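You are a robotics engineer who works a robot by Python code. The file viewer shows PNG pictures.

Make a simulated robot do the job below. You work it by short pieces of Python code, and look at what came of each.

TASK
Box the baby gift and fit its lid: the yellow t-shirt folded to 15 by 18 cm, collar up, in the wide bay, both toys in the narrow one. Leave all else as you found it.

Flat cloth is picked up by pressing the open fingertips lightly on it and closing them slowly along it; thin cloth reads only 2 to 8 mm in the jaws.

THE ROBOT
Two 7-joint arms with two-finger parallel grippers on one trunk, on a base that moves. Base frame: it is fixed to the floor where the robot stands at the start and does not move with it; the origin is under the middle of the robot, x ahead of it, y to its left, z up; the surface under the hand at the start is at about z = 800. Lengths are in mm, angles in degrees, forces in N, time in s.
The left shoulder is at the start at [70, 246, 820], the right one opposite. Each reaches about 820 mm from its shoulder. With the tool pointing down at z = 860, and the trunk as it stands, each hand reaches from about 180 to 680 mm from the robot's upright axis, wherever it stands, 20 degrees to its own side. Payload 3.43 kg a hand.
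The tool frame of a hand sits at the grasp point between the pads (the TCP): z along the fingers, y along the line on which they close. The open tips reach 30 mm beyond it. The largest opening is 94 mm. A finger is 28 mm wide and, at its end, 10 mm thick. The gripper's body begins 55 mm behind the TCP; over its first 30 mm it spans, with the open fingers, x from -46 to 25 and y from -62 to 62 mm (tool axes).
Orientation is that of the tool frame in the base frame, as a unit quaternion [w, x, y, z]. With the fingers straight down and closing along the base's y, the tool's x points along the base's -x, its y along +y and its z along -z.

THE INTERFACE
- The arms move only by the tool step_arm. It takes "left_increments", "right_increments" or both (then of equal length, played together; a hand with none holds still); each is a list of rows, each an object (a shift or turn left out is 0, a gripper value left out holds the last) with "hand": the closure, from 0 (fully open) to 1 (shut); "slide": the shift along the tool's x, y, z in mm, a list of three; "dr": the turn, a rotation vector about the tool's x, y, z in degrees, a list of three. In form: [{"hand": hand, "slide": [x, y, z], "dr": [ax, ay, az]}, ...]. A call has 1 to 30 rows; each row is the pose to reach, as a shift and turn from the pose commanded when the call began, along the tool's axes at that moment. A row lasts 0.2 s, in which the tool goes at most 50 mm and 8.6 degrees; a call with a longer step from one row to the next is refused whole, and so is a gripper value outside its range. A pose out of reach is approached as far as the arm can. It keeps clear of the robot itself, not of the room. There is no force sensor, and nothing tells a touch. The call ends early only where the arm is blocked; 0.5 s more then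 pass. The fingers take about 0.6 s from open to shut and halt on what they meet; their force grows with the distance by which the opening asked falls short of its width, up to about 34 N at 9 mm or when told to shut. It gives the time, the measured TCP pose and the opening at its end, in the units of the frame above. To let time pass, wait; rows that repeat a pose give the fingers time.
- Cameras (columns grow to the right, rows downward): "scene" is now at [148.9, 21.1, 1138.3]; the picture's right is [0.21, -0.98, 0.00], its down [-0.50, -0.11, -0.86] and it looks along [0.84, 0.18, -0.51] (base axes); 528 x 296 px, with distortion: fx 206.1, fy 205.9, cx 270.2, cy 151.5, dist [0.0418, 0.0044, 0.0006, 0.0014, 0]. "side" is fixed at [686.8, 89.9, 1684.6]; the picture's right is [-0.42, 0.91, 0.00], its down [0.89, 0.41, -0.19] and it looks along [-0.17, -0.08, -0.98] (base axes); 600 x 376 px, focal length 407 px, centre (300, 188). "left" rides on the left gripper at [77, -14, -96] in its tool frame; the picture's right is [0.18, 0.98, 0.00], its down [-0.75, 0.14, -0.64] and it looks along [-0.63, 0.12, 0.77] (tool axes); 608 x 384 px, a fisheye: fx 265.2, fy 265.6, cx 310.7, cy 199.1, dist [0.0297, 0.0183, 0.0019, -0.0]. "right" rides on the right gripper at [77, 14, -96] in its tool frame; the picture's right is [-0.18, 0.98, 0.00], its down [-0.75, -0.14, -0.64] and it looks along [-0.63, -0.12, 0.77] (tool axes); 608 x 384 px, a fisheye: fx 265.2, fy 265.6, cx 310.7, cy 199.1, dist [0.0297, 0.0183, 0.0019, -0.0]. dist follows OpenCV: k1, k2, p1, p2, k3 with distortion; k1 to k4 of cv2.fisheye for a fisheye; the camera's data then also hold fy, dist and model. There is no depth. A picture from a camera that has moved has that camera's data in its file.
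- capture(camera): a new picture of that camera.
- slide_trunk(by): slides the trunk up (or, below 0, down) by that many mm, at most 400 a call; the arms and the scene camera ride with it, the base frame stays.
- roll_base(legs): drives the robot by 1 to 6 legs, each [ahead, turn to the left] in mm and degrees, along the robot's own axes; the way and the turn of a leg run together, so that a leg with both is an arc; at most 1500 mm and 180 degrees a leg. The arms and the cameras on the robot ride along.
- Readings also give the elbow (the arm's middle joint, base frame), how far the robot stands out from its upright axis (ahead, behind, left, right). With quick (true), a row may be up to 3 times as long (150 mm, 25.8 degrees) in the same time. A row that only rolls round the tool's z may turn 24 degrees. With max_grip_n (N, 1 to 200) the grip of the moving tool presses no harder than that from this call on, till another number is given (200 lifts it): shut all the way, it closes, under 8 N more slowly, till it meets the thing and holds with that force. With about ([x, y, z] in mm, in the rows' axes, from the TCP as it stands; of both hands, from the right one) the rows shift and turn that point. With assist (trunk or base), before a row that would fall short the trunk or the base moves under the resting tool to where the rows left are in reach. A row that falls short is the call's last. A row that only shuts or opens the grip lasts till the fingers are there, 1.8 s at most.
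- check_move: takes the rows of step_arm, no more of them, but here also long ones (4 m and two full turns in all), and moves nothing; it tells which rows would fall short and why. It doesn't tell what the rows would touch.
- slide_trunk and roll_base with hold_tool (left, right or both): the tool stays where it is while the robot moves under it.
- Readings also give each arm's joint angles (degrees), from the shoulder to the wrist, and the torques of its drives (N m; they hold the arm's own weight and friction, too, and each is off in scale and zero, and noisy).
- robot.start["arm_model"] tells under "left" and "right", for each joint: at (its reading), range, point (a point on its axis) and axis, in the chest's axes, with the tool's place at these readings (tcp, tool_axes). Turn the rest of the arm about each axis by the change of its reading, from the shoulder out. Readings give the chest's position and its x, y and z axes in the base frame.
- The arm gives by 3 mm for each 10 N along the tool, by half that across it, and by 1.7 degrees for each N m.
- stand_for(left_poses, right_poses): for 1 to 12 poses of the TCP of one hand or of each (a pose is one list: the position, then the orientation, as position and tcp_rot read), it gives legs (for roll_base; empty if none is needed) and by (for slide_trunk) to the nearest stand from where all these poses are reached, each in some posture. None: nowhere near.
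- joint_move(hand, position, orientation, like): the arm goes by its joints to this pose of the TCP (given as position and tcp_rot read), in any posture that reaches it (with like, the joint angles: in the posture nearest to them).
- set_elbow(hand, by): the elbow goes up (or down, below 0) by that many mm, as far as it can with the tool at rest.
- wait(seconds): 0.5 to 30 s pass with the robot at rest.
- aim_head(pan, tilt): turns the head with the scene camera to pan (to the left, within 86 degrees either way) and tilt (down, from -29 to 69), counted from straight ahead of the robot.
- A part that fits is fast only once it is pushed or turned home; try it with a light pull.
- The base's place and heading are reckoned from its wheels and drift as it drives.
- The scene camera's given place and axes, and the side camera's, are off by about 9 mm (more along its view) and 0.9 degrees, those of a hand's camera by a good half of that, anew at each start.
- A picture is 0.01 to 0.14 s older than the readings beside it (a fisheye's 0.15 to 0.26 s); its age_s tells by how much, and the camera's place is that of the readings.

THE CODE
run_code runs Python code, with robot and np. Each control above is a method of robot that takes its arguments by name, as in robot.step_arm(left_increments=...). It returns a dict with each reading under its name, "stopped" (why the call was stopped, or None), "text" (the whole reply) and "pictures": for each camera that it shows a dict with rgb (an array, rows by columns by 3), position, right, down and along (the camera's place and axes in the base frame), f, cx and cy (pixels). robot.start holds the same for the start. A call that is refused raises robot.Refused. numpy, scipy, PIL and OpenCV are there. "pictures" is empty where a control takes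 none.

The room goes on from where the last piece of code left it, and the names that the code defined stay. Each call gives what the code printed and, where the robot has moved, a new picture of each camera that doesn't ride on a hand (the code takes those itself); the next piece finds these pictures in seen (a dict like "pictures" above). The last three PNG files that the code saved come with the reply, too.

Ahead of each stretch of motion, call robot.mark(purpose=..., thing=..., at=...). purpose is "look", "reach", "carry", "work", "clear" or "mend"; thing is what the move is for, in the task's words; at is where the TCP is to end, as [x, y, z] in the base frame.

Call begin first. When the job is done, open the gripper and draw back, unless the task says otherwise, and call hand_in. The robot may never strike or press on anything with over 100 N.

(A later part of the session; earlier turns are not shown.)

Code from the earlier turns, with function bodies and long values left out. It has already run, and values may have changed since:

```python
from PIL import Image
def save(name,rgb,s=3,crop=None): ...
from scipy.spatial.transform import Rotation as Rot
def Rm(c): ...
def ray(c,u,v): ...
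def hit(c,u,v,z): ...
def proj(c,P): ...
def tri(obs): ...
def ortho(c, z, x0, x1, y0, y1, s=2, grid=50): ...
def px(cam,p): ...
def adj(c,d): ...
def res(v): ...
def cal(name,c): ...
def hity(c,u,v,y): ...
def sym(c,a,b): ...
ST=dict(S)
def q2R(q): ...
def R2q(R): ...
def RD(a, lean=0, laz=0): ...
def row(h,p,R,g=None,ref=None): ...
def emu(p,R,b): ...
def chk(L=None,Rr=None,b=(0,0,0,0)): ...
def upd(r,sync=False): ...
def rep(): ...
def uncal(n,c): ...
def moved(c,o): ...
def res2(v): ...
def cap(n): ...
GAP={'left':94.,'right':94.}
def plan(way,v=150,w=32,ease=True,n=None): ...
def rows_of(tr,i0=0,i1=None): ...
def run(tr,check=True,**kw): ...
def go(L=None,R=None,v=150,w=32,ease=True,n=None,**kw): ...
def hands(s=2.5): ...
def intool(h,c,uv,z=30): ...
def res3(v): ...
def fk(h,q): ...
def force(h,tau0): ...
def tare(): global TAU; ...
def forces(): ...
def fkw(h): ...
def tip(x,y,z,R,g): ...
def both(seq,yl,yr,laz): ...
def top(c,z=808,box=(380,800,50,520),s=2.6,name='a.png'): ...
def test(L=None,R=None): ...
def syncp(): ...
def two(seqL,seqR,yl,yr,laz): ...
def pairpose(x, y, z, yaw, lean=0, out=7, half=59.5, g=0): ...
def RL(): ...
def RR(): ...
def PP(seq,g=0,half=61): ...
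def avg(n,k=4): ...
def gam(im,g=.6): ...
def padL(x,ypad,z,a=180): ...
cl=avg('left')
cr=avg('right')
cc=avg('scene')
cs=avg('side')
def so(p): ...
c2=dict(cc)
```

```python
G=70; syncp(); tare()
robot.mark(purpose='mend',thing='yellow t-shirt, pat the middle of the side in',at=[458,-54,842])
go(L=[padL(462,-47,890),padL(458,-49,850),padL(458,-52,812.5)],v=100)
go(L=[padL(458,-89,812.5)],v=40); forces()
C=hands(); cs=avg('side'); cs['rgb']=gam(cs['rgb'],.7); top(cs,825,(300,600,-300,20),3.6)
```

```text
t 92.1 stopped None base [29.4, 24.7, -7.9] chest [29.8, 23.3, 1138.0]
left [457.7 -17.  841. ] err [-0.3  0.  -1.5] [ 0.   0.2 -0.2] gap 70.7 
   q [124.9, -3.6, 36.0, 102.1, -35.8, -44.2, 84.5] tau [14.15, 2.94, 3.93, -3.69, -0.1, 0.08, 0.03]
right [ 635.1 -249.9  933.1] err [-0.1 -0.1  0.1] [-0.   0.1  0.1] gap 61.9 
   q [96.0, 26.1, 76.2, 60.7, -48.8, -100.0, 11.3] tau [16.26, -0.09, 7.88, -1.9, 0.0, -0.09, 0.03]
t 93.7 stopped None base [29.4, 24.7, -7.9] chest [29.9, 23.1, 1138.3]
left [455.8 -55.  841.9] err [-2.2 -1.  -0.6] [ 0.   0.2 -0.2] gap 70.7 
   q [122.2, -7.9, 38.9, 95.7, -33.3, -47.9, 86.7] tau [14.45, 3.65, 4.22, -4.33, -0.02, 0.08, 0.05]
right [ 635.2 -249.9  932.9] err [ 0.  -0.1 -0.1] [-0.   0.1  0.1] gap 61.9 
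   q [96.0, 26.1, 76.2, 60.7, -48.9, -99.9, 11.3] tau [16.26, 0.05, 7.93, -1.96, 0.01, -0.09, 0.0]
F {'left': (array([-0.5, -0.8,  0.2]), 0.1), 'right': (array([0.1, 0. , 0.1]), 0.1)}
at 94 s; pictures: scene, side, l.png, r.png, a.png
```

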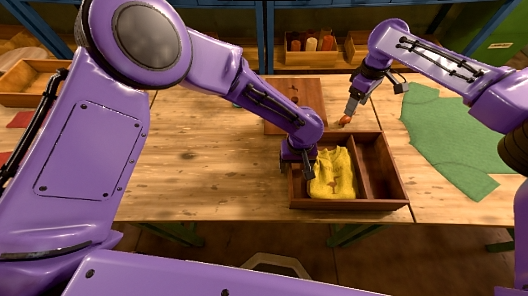

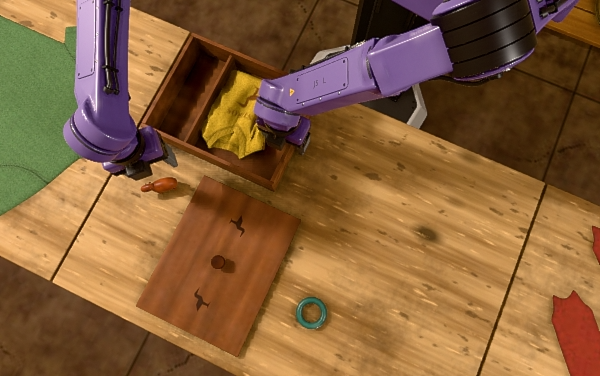

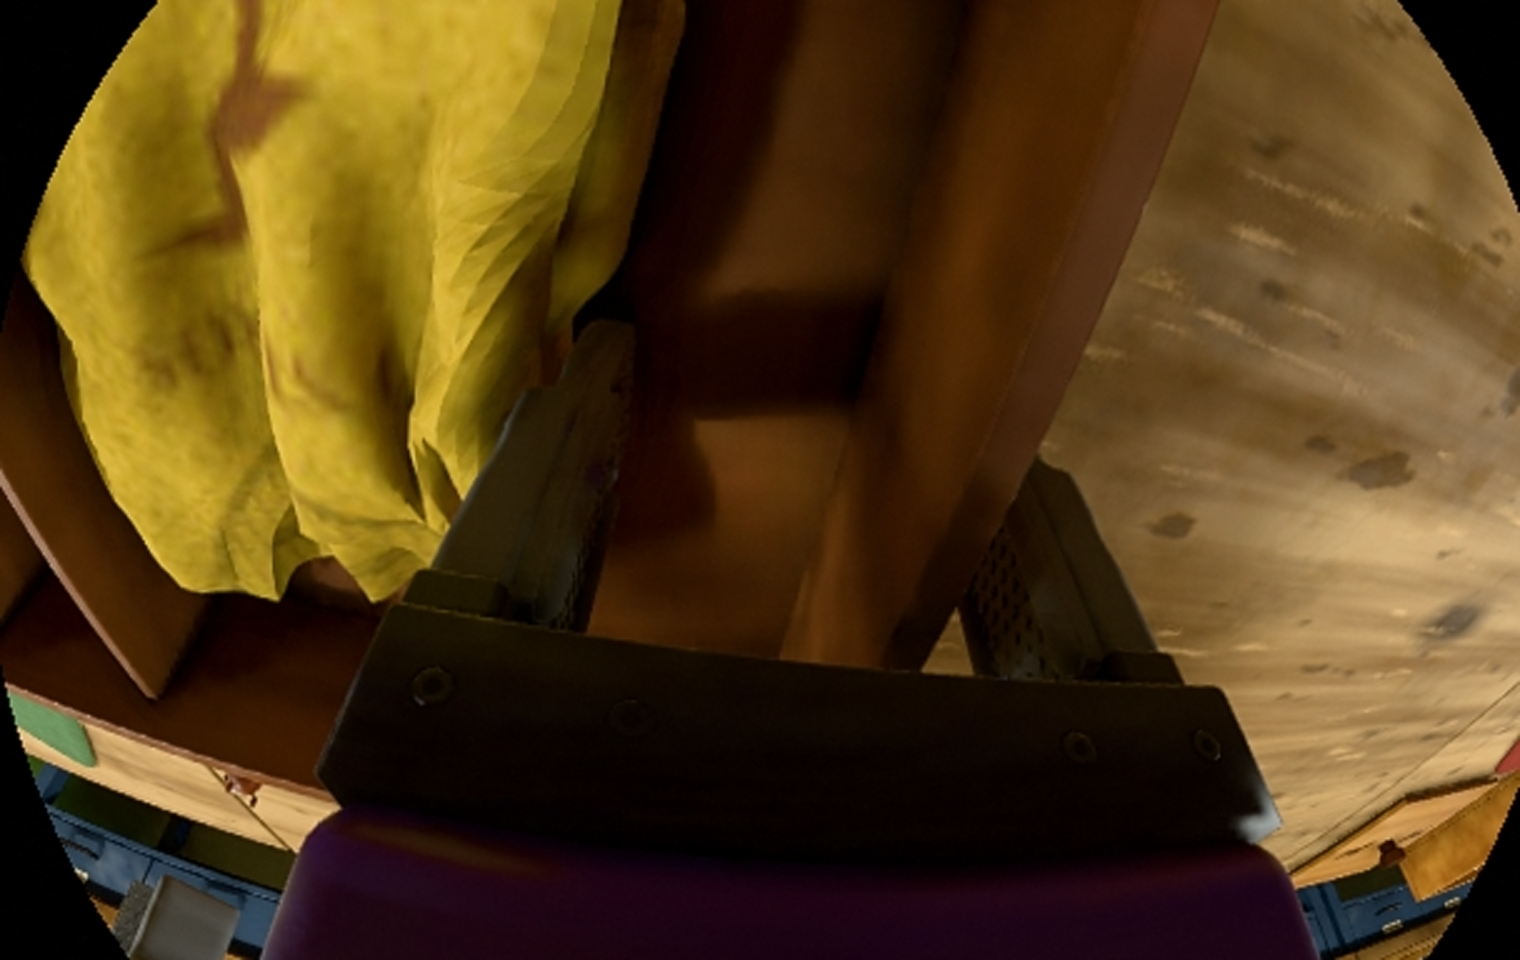

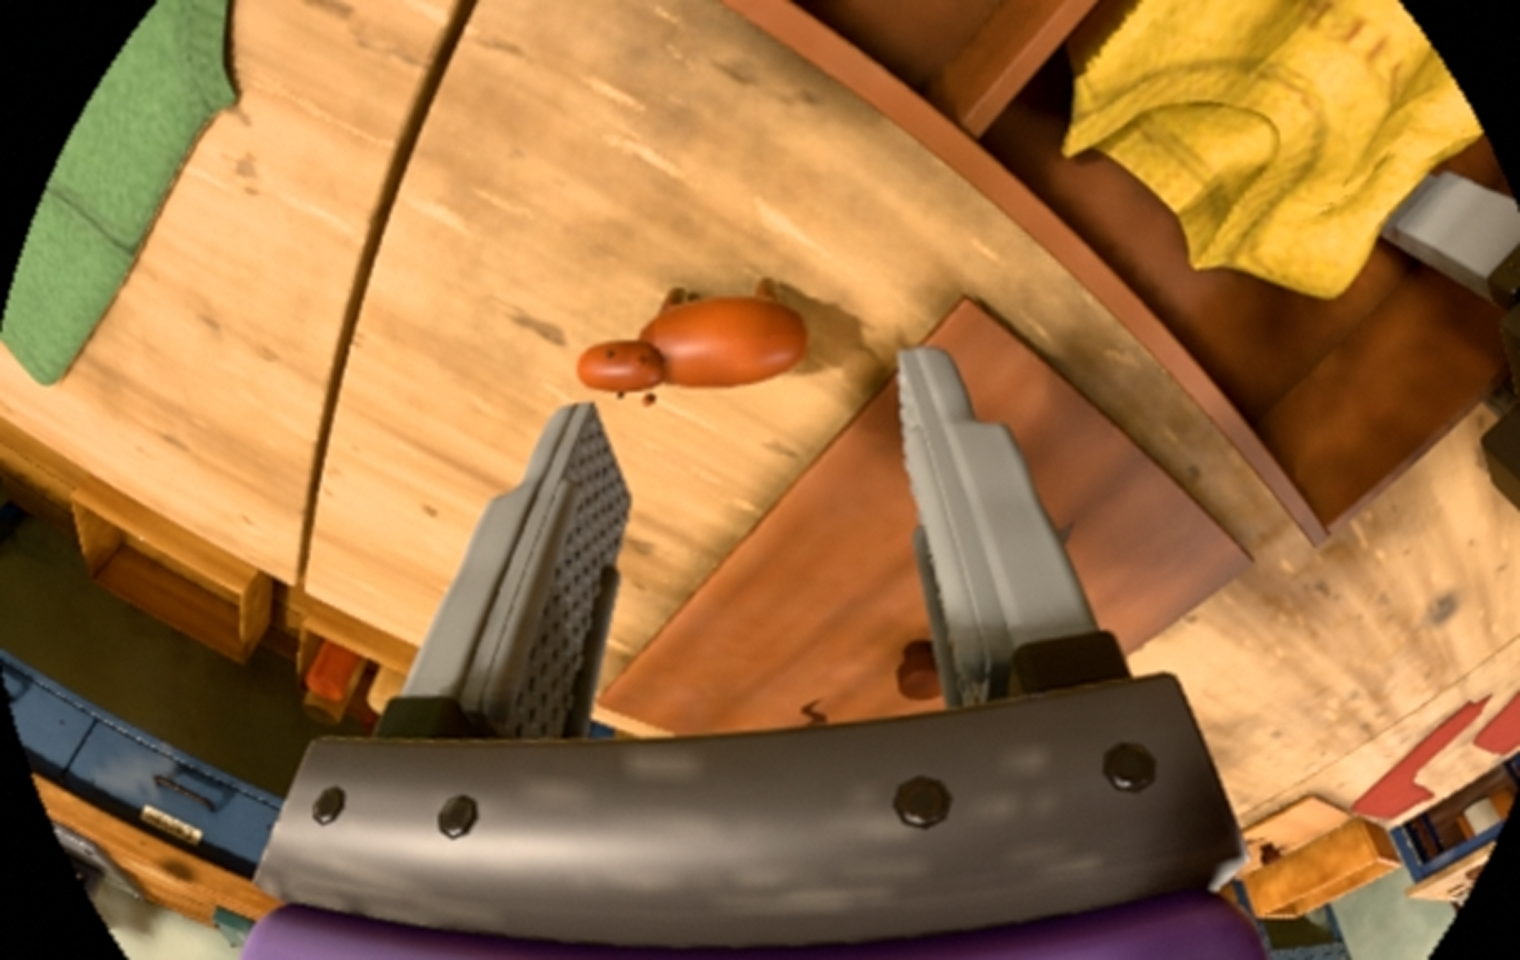

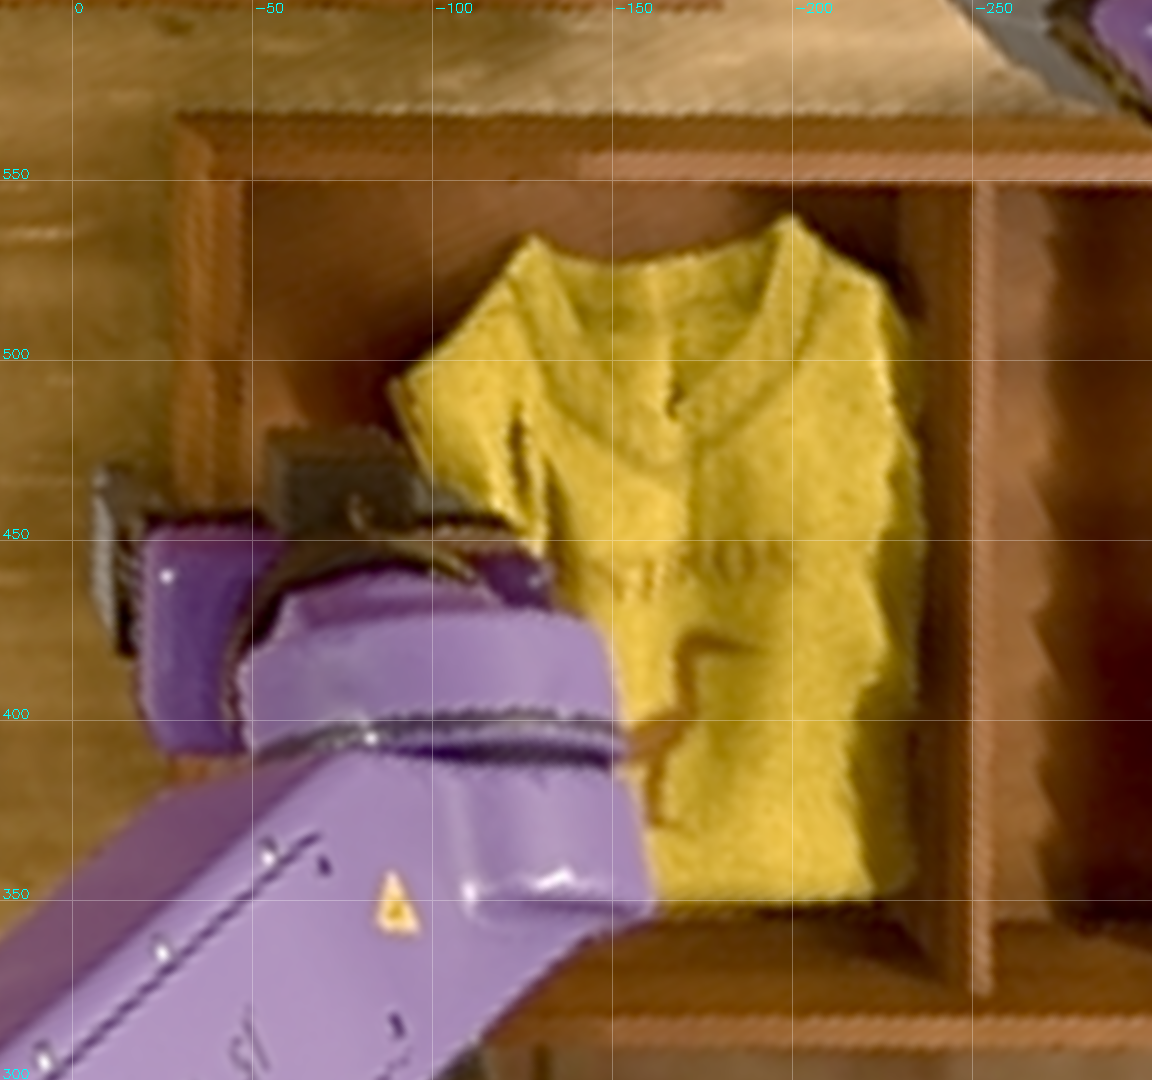

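```python
robot.mark(purpose='clear',thing='yellow t-shirt',at=[530,60,925])
go(L=[padL(458,-60,815),padL(460,-52,880),tip(530,60,897,RD(180),76)],v=90)
C=hands(); cs=avg('side'); cs['rgb']=gam(cs['rgb'],.7); top(cs,825,(300,600,-300,20),3.6)
cc=avg('scene'); cc['rgb']=gam(cc['rgb'],.6); top(cc,825,(300,600,-300,20),3.6,'b.png')
```

```text
t 96.8 stopped None base [29.4, 24.7, -7.9] chest [28.2, 22.5, 1135.9]
left [529.9  58.8 924.8] err [-0.1 -1.2 -2.2] [-0.2  0.2 -0.5] gap 75.2 
   q [131.6, 13.9, 35.5, 100.5, -29.8, -59.8, 73.1] tau [16.14, 1.75, 5.06, -4.43, -0.12, -0.05, -0.04]
right [ 635.2 -249.9  933. ] err [ 0.  -0.1  0. ] [-0.   0.1  0.1] gap 61.9 
   q [96.1, 26.1, 76.2, 60.7, -48.8, -100.0, 11.4] tau [16.24, -0.39, 8.01, -2.12, 0.03, -0.12, 0.02]
at 97 s; pictures: scene, side, r.png, a.png, b.png
```

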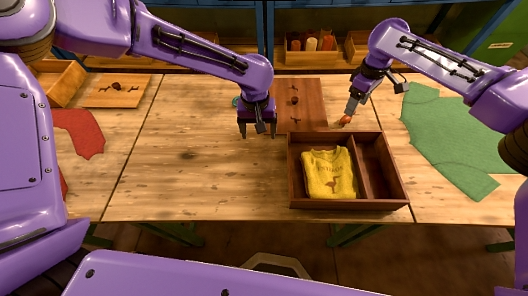

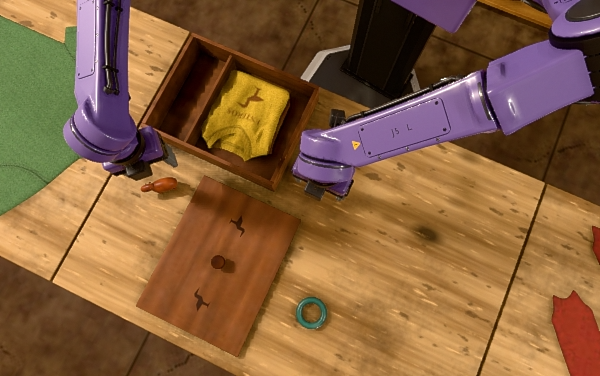

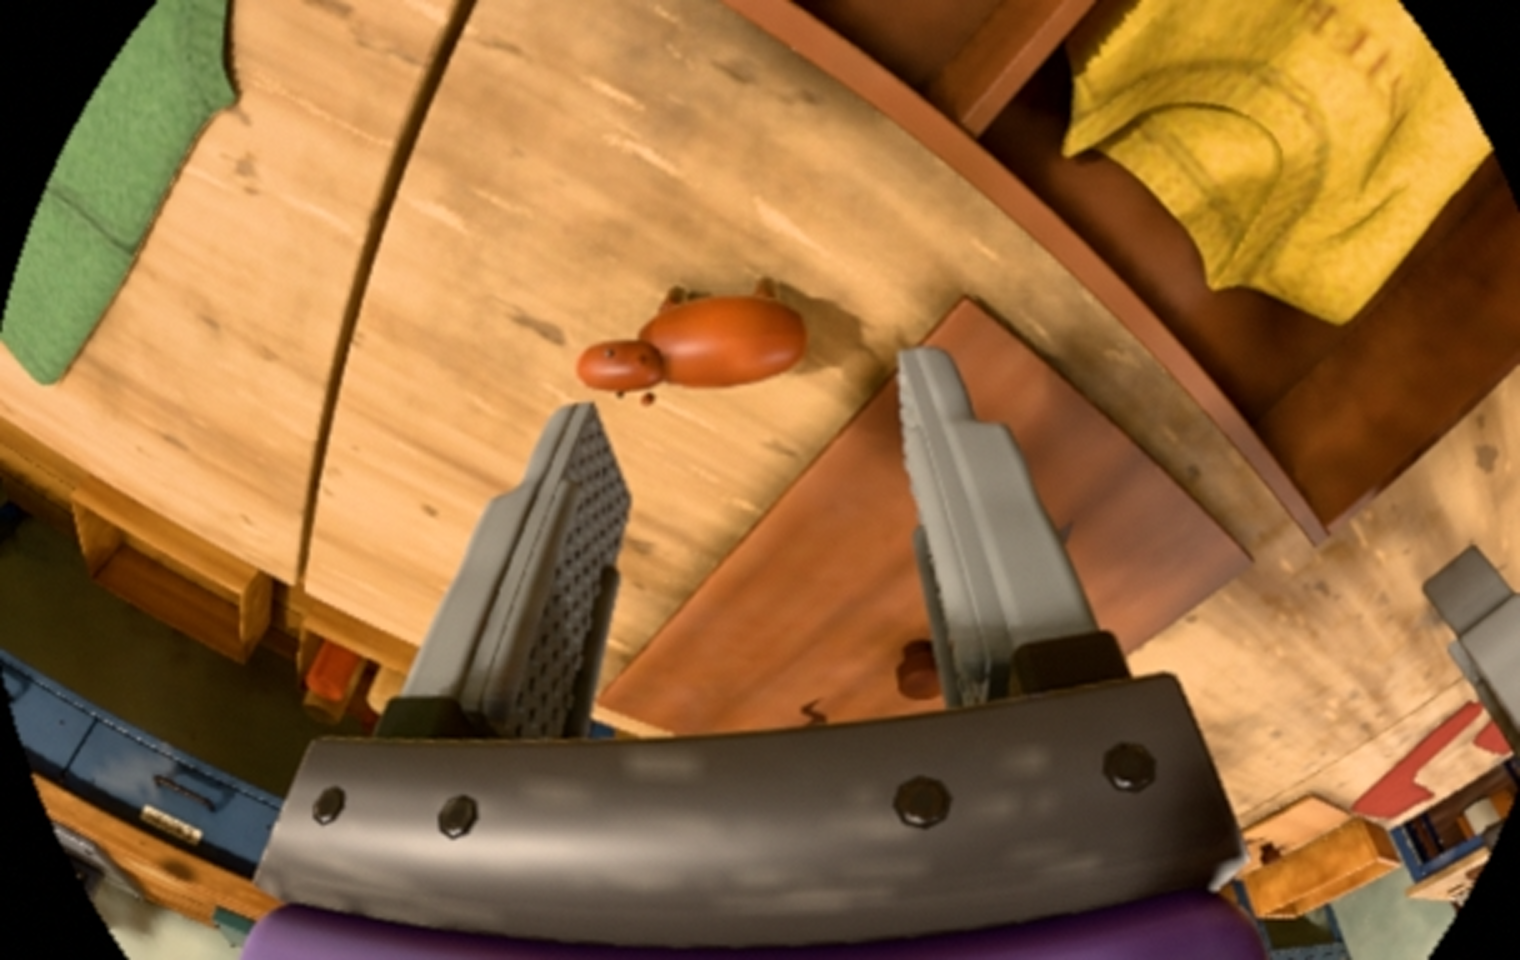

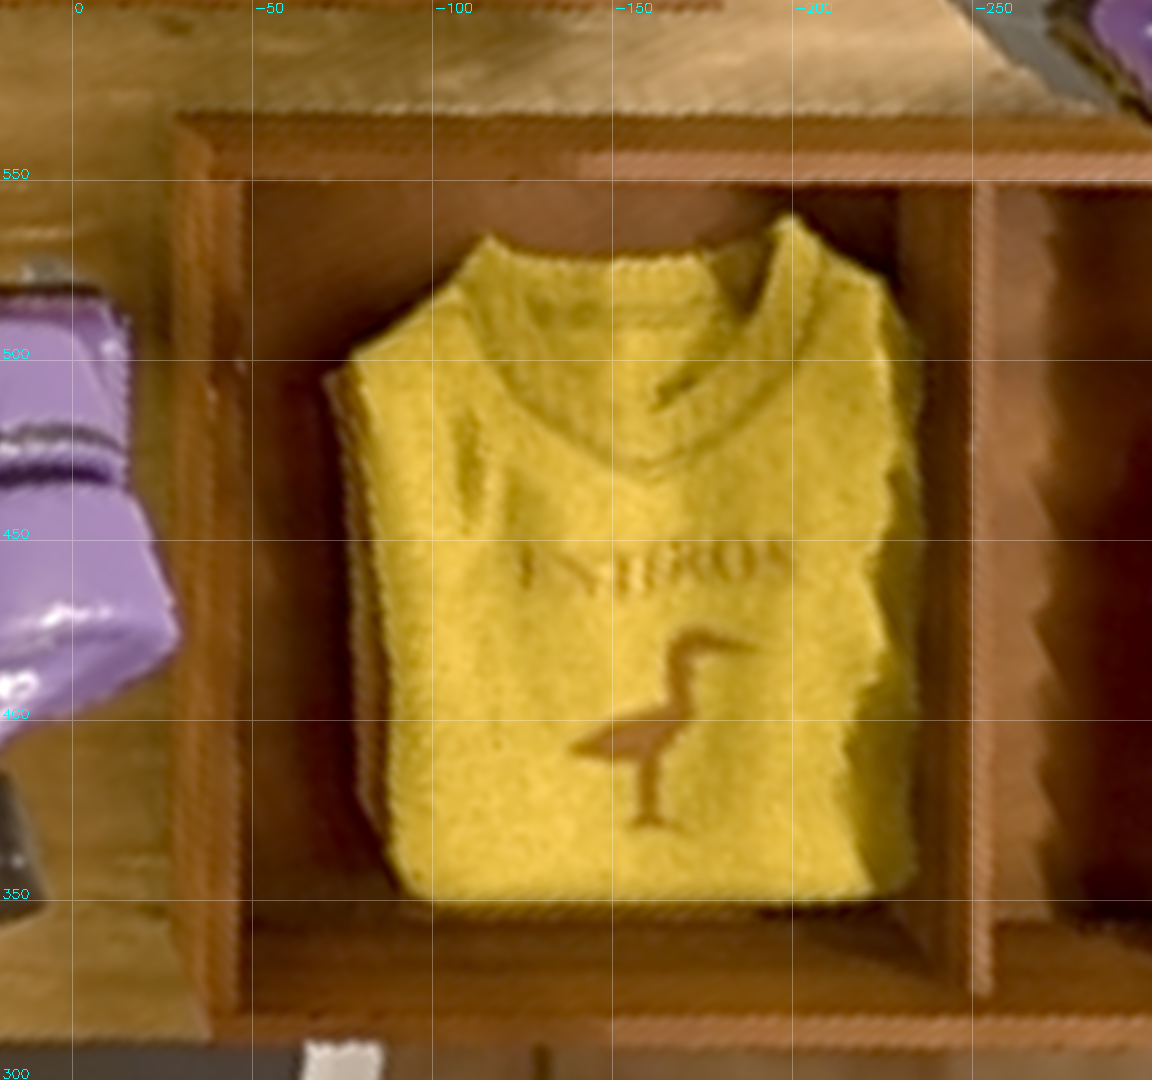

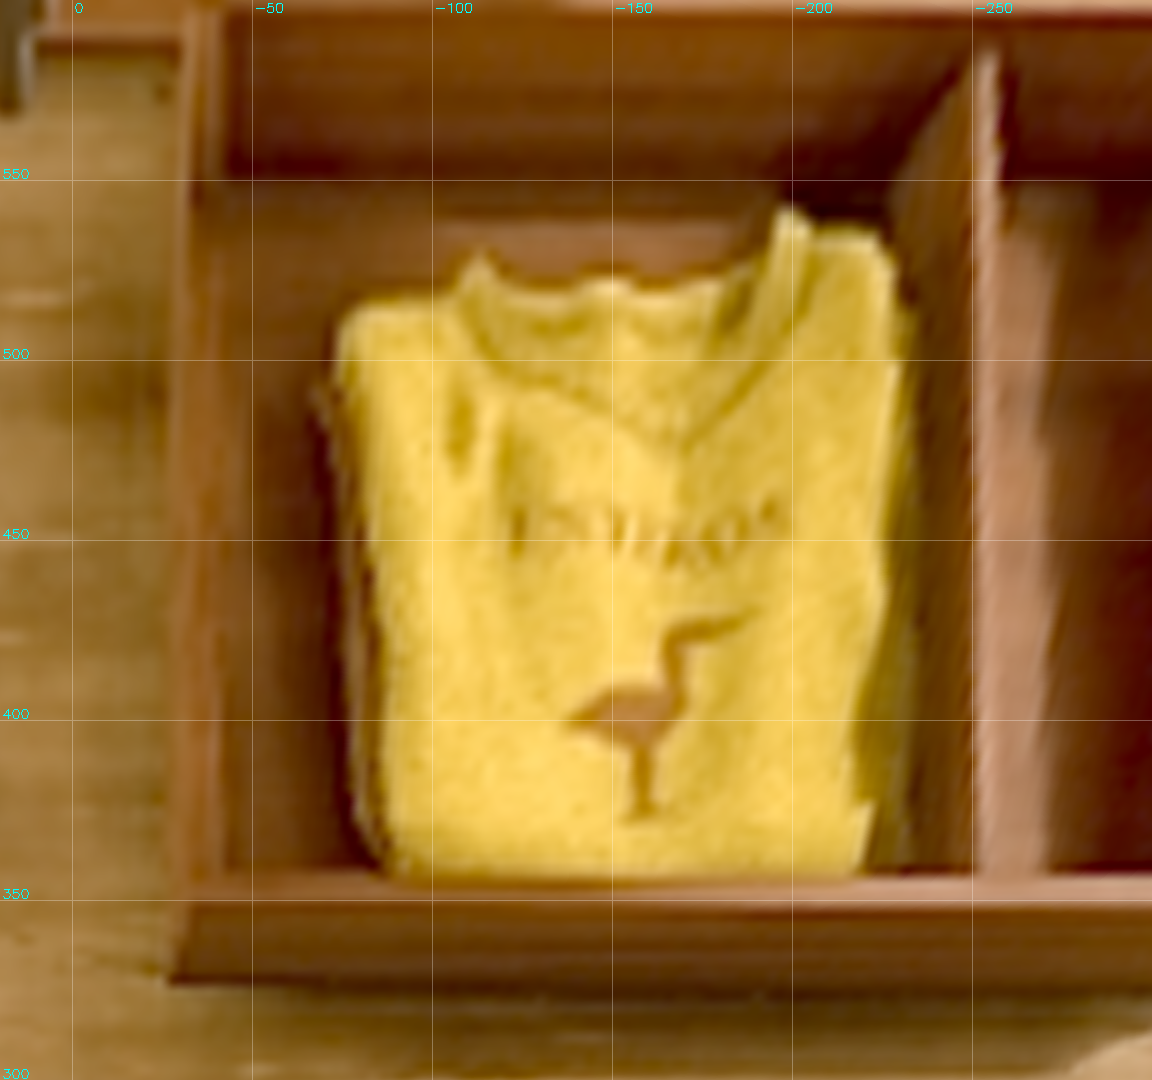

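```python
cr=avg('right'); cs=avg('side')
def s3(p): return px('side',p)
b=tri([(cr,*px('right',(723,341))),(cs,*s3((495,553)))]); h=tri([(cr,*px('right',(619,366))),(cs,*s3((441,564)))]); print(b,h)
for z in (826,):
    print('tail',hit(cr,*px('right',(806,338)),z).round(1),'sides',hit(cr,*px('right',(722,296)),z).round(1),hit(cr,*px('right',(725,386)),z).round(1),'nose',hit(cr,*px('right',(577,369)),838).round(1))
print('divider far',hit(cr,*px('right',(943,119)),862).round(1),hit(cr,*px('right',(975,138)),862).round(1))
print('far-left corner',hit(cr,*px('right',(1318,547)),872).round(1),'lid',hit(cr,*px('right',(965,297)),809).round(1),hit(cr,*px('right',(1253,560)),809).round(1))
Image.fromarray(ortho(cr,826,600,720,-310,-190,8,25)).save('a.png')
def Eb(b):
    x0,y0,t0=ST['robot x, y, heading']; Rz=Rot.from_euler('z',t0,degrees=True).as_matrix()
    def f(w):
        p2,R2=emu(w[0],w[1],b); return Rz@p2+[x0,y0,0],Rz@R2,0
    return f
test(R=[tip(650,-250,870,RD(310),56),tip(650,-250,813,RD(310),56),tip(650,-250,910,RD(310),56),tip(497,-285,910,RD(360),56),tip(497,-285,821,RD(360),56)])
for bb in [(138,9.5,-8,0),(125,11,-8,0)]:
    f=Eb(bb); print(bb)
    test(L=[f(w) for w in [tip(763,146,860,RD(150),0),tip(763,146,803,RD(150),0),tip(763,146,900,RD(150),0),tip(560,-100,920,RD(120),0),tip(405,-285,900,RD(90),0),tip(405,-285,811,RD(90),0)]])
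    test(R=[f(w) for w in [tip(749,-70,870,RD(270),0),tip(749,-70,812,RD(270),0),tip(749,-70,915,RD(270),0),tip(600,-130,915,RD(225),0),tip(449,-184,915,RD(180),0),tip(449,-184,876,RD(180),0)]])
    test(R=[f(w) for w in [tip(749,-70,870,RD(360),0),tip(749,-70,812,RD(360),0),tip(749,-70,915,RD(360),0),tip(600,-130,915,RD(315),0),tip(449,-184,915,RD(270),0),tip(449,-184,876,RD(270),0)]])
```

```text
(array([ 651.2, -246.6,  828.4]), [0.8, 0.8]) (array([ 673.3, -272.4,  838.2]), [0.6, 0.6])
tail [ 636.8 -225.   826. ] sides [ 639.7 -255.3  826. ] [ 666.9 -237.   826. ] nose [ 681.4 -283.2  838. ]
divider far [ 558.2 -244.6  862. ] [ 556.8 -235.8  862. ]
far-left corner [564.7 -25.9 872. ] lid [ 597.6 -184.4  809. ] [597.8  51.4 809. ]
every row is in reach
(138, 9.5, -8, 0)
left hand would fall short: row 5, 6 (row 5: joint 2 at its end (1 is at the shoulder); short by 26.0 mm and 3.0 degrees; no clear posture reaches the last pose from here; it does with the tool turned by [-15.0, 0.0, 0.0] degrees about the base axes; with assist the robot looks for a place from which the rows are in reach)
every row is in reach
every row is in reach
(125, 11, -8, 0)
left hand would fall short: row 5, 6 (row 5: joint 2 at its end (1 is at the shoulder); short by 25.0 mm and 3.0 degrees; no clear posture reaches the last pose from here; it does with the tool turned by [-15.0, 0.0, 0.0] degrees about the base axes; with assist the robot looks for a place from which the rows are in reach)
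every row is in reach
every row is in reach
at 97 s; pictures: scene, side, a.png
```

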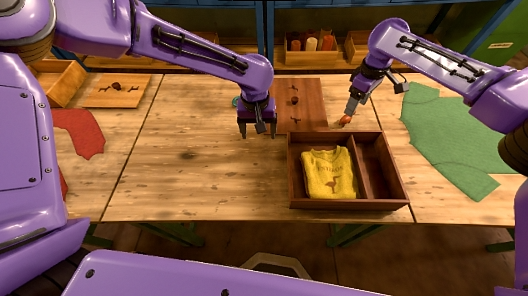

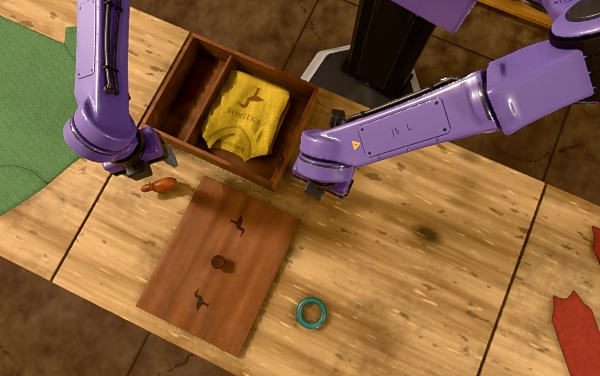

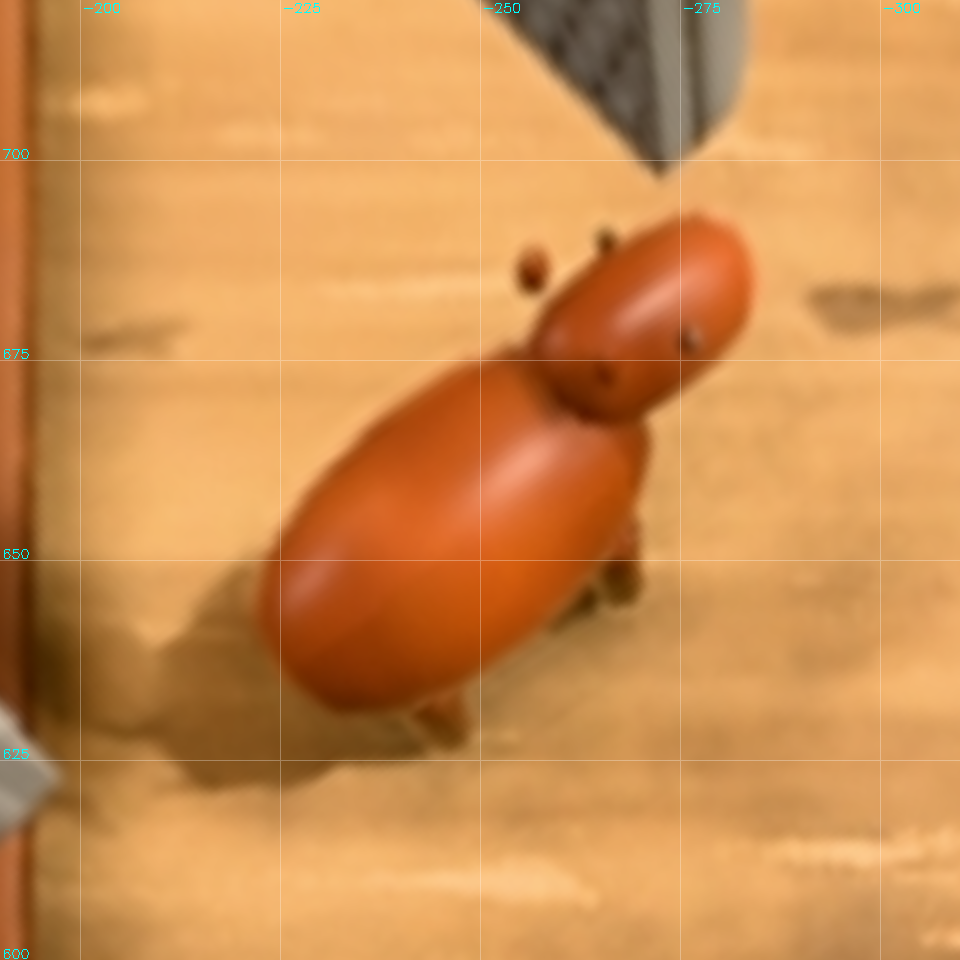

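```python
f=Eb((132,10,-8,0))
for x in (405,505):
  for le in (10,16):
    print(x,le,end=' '); test(L=[f(w) for w in [tip(763,146,860,RD(150),0),tip(763,146,803,RD(150),0),tip(763,146,900,RD(150),0),tip(560,-100,920,RD(120,le/2,90),0),tip(x,-285,900,RD(90,le,90),0),tip(x,-285,815,RD(90,le,90),0)]])
syncp()
robot.mark(purpose='reach',thing='toy (wooden animal)',at=[651,-247,845])
go(R=[tip(650,-247,872,RD(300),58),tip(651.5,-247,856,RD(310.5),58)],v=100,w=38)
cr=cap('right'); save('r.png',cr['rgb'],2.5); Image.fromarray(ortho(cr,828,600,720,-310,-190,8,25)).save('a.png')
```

```text
405 10 every row is in reach
405 16 every row is in reach
505 10 every row is in reach
505 16 every row is in reach
t 99.9 stopped None base [29.4, 24.7, -7.9] chest [28.3, 22.5, 1136.4]
left [530.2  58.9 925. ] err [0.3 0.1 0.2] [-0.1  0.1 -0.5] gap 75.2 
   q [131.5, 14.0, 35.6, 100.5, -30.1, -59.9, 73.3] tau [15.33, 0.53, 5.44, -4.28, -0.07, -0.03, 0.0]
right [ 648.1 -246.3  887. ] err [-3.4  0.7  1. ] [-0.   0.3 -0. ] gap 58.9 
   q [84.9, 22.1, 88.3, 52.4, -60.0, -101.7, -76.2] tau [16.37, 0.17, 7.75, 0.31, -0.08, -0.21, -0.04]
at 100 s; pictures: scene, side, r.png, a.png
```

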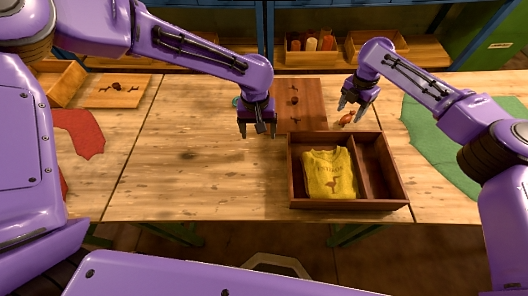

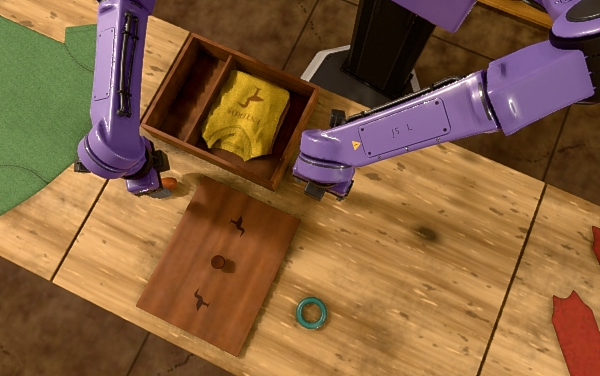

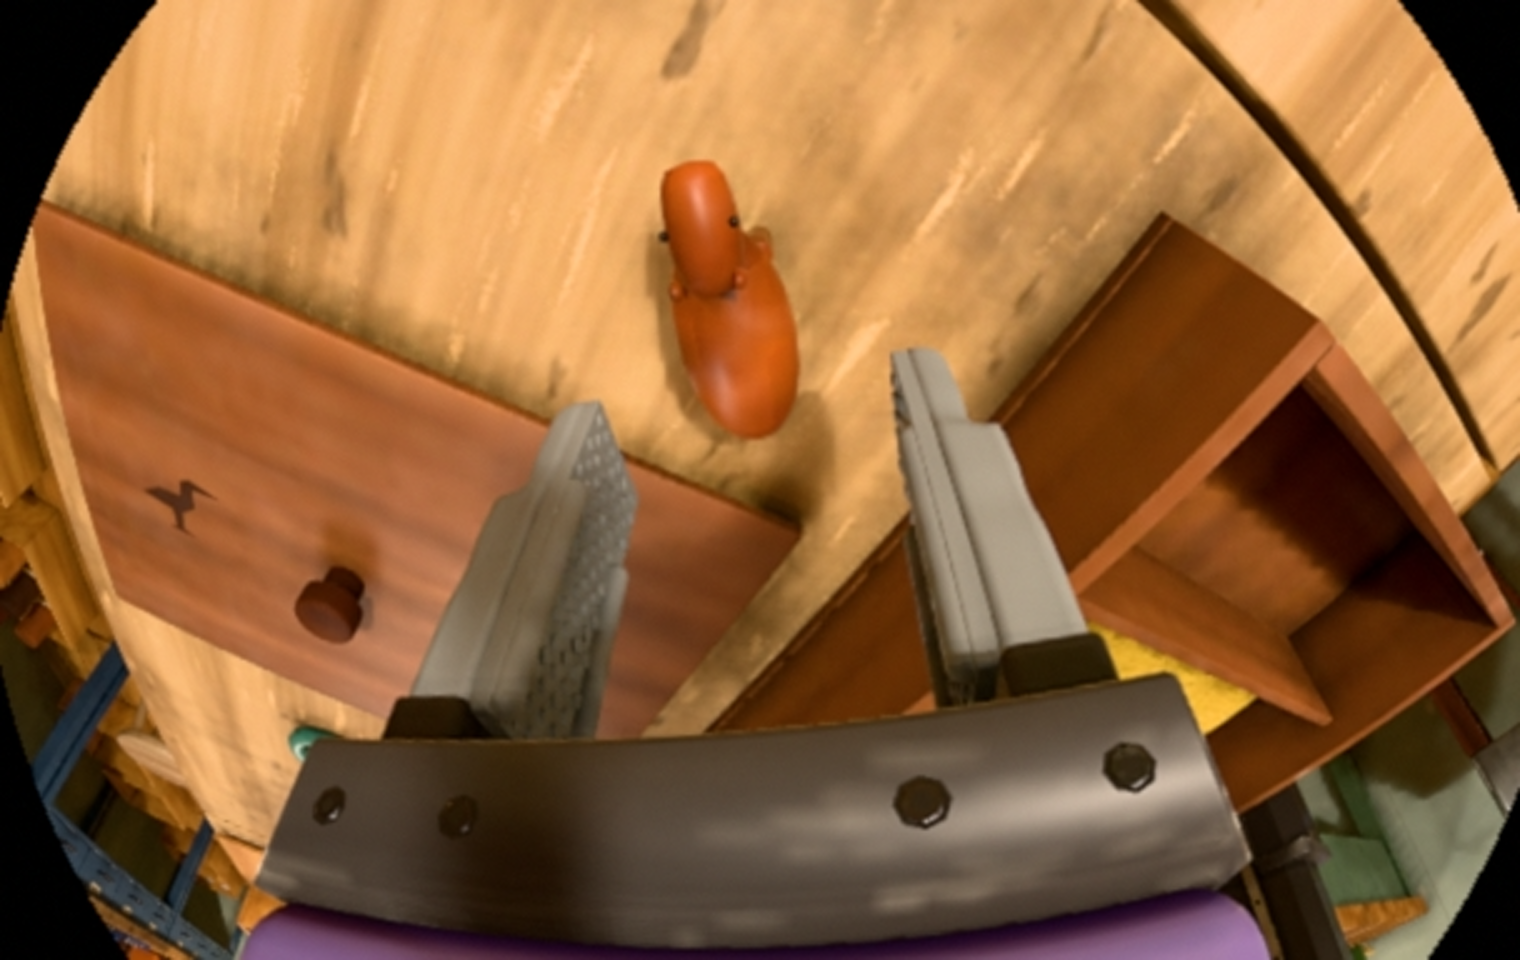

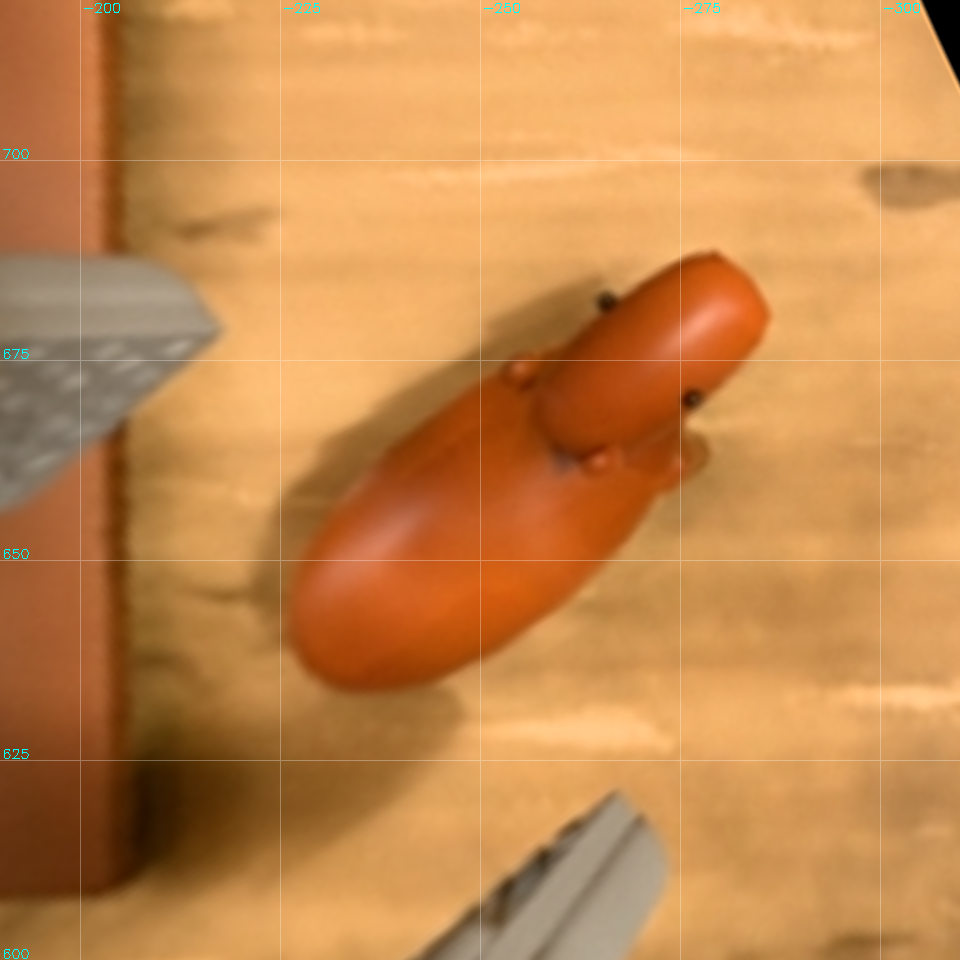

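```python
syncp()
go(R=[tip(653,-249.5,816,RD(310.5),52)],v=70)
r=upd(robot.step_arm(right_increments=[{'hand':1.0}],max_grip_n=15)); GAP['right']=0; rep()
if 20<ST['right_finger_gap']<35:
    ZG=ST['right_position'][2]
    robot.mark(purpose='carry',thing='toy (wooden animal), to the narrow bay',at=[496,-285,925])
    go(R=[tip(651,-250,870,RD(314),0),tip(610,-262,906,RD(330),0),tip(520,-282,906,RD(355),0),tip(496,-285,893,RD(360),0)],v=130,w=36)
cr=cap('right'); save('r.png',cr['rgb'],2.5); Image.fromarray(ortho(cr,872,320,600,-370,-190,4,25)).save('a.png')
```

```text
t 101.5 stopped None base [29.4, 24.7, -7.9] chest [28.3, 22.6, 1136.4]
left [530.2  58.9 925. ] err [0. 0. 0.] [-0.1  0.1 -0.5] gap 75.2 
   q [131.5, 14.0, 35.6, 100.5, -30.0, -59.9, 73.3] tau [15.58, 1.21, 5.15, -4.23, -0.04, 0.02, 0.03]
right [ 654.1 -249.1  846. ] err [1.1 0.4 0. ] [-0.   0.3 -0. ] gap 51.6 
   q [81.6, 19.4, 86.7, 46.9, -62.4, -96.4, -81.1] tau [17.35, 0.19, 6.45, 0.25, -0.02, 0.06, 0.04]
t 103.1 stopped None base [29.4, 24.7, -7.9] chest [28.3, 22.6, 1136.4]
left [530.2  58.9 925. ] err [0. 0. 0.] [-0.1  0.1 -0.5] gap 75.2 
   q [131.5, 14.0, 35.6, 100.5, -30.0, -59.9, 73.3] tau [15.97, 1.13, 5.25, -4.23, -0.06, 0.01, 0.01]
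right [ 652.9 -248.2  847.1] err [-0.1  1.3  1.1] [0.  0.4 0.1] gap 28.4 
   q [81.7, 19.1, 86.6, 46.4, -62.2, -96.3, -81.4] tau [16.93, -0.19, 6.37, -0.25, -0.03, -0.16, 0.02]
t 105.7 stopped None base [29.4, 24.7, -7.9] chest [28.2, 23.5, 1137.8]
left [530.2  58.9 925. ] err [0. 0. 0.] [-0.1  0.2 -0.5] gap 75.2 
   q [131.4, 14.0, 35.5, 100.4, -30.1, -59.8, 73.3] tau [16.17, 0.73, 5.05, -3.96, -0.06, 0.04, -0.02]
right [ 494.6 -285.5  924.6] err [-1.4 -0.5  1.6] [ 0.2 -0.   0.2] gap 28.4 
   q [84.9, 56.1, 92.4, 103.4, -58.6, -107.8, -106.0] tau [11.79, 0.9, 9.54, 0.49, 0.05, 0.01, -0.04]
at 106 s; pictures: scene, side, r.png, a.png
```

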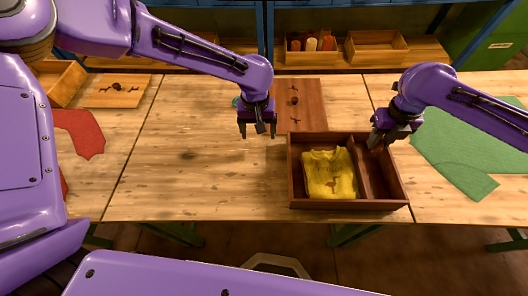

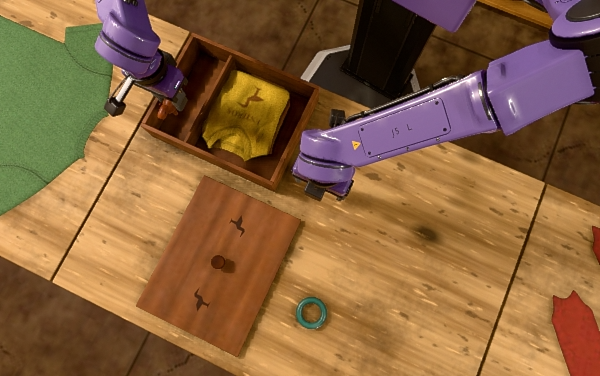

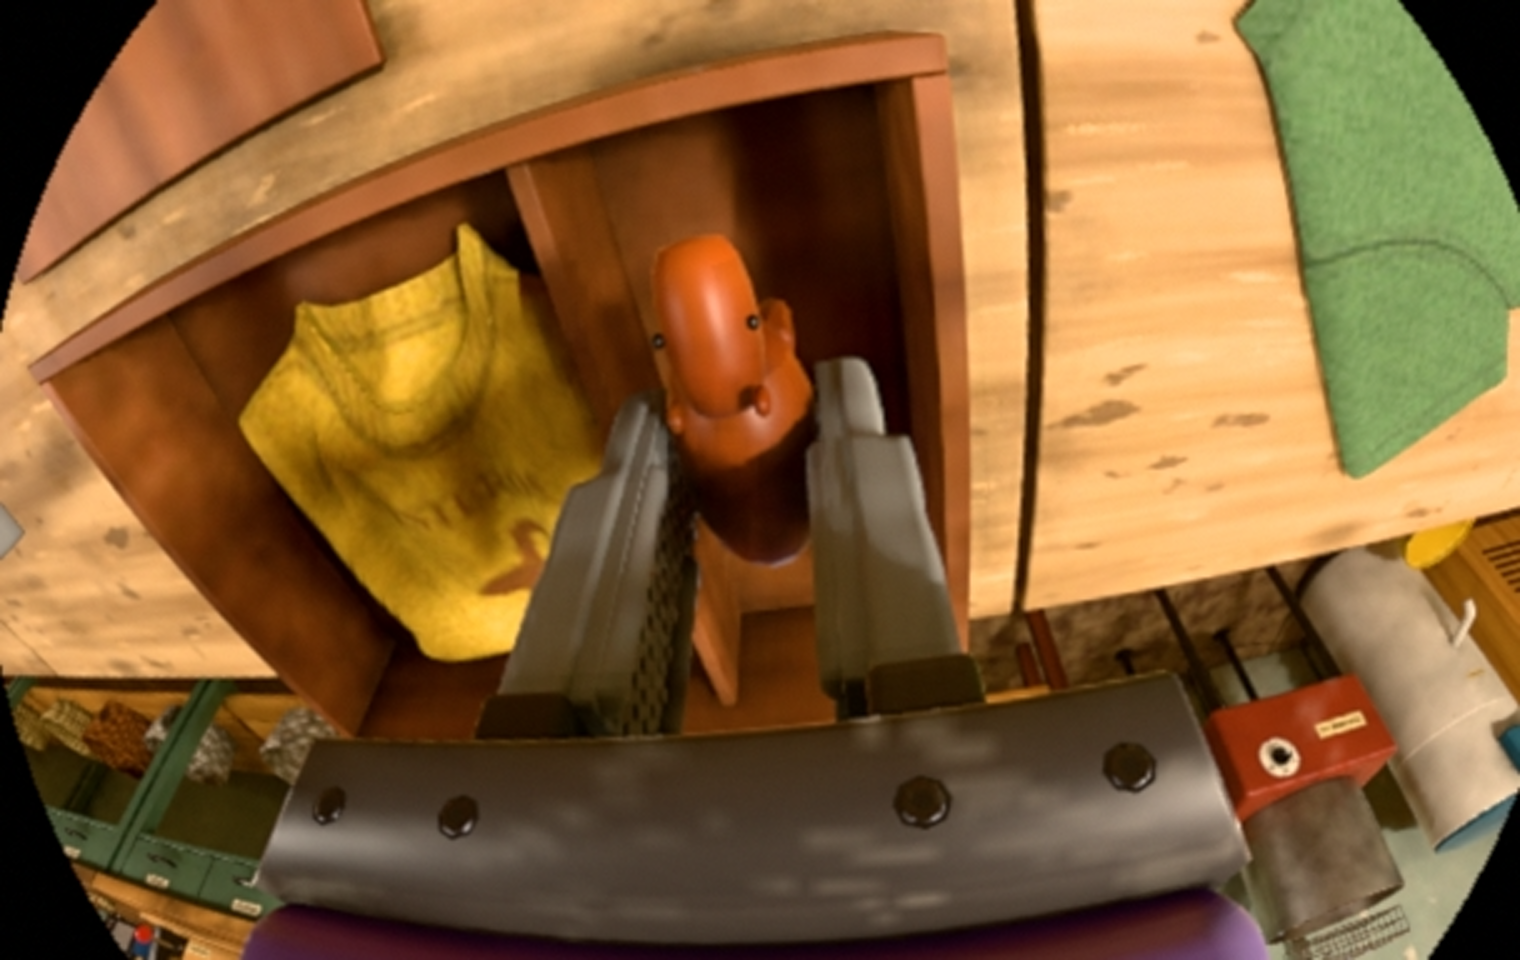

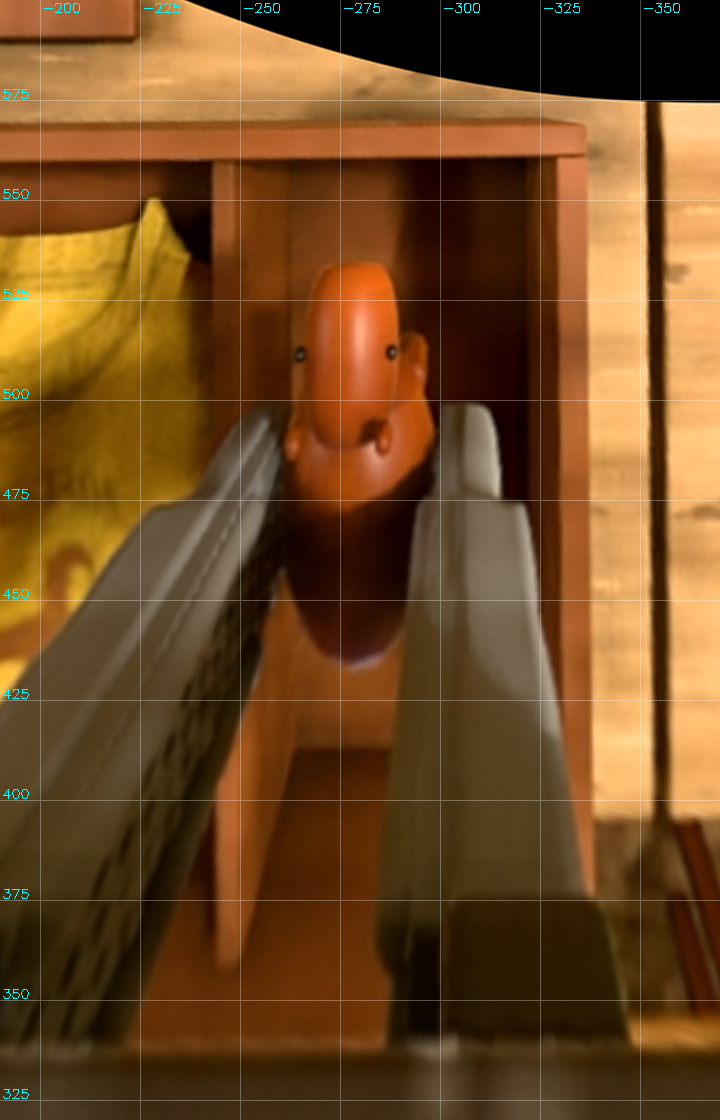

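```python
syncp(); tare()
go(R=[tip(498,-286.5,850,RD(360),0),tip(498,-286.5,824,RD(360),0)],v=60); forces()
cr=cap('right'); save('r.png',cr['rgb'],2.5)
```

```text
t 107.5 stopped None base [29.4, 24.7, -7.9] chest [29.2, 23.3, 1136.5]
left [530.   59.  925.2] err [-0.2  0.1  0.2] [-0.1  0.1 -0.5] gap 75.2 
   q [131.5, 14.0, 35.6, 100.5, -30.0, -59.9, 73.3] tau [15.32, 0.77, 5.12, -4.41, -0.05, 0.04, 0.04]
right [ 498.5 -284.6  854.7] err [0.5 1.9 0.7] [ 0.1 -0.   0.2] gap 28.4 
   q [77.2, 54.2, 91.0, 100.3, -68.8, -98.6, -110.8] tau [10.76, 1.73, 8.39, 1.23, -0.04, 0.07, -0.03]
F {'left': (array([-0.4,  0.3,  1.3]), 0.9), 'right': (array([0.1, 0.2, 2.5]), 2.6)}
at 108 s; pictures: scene, side, r.png
```

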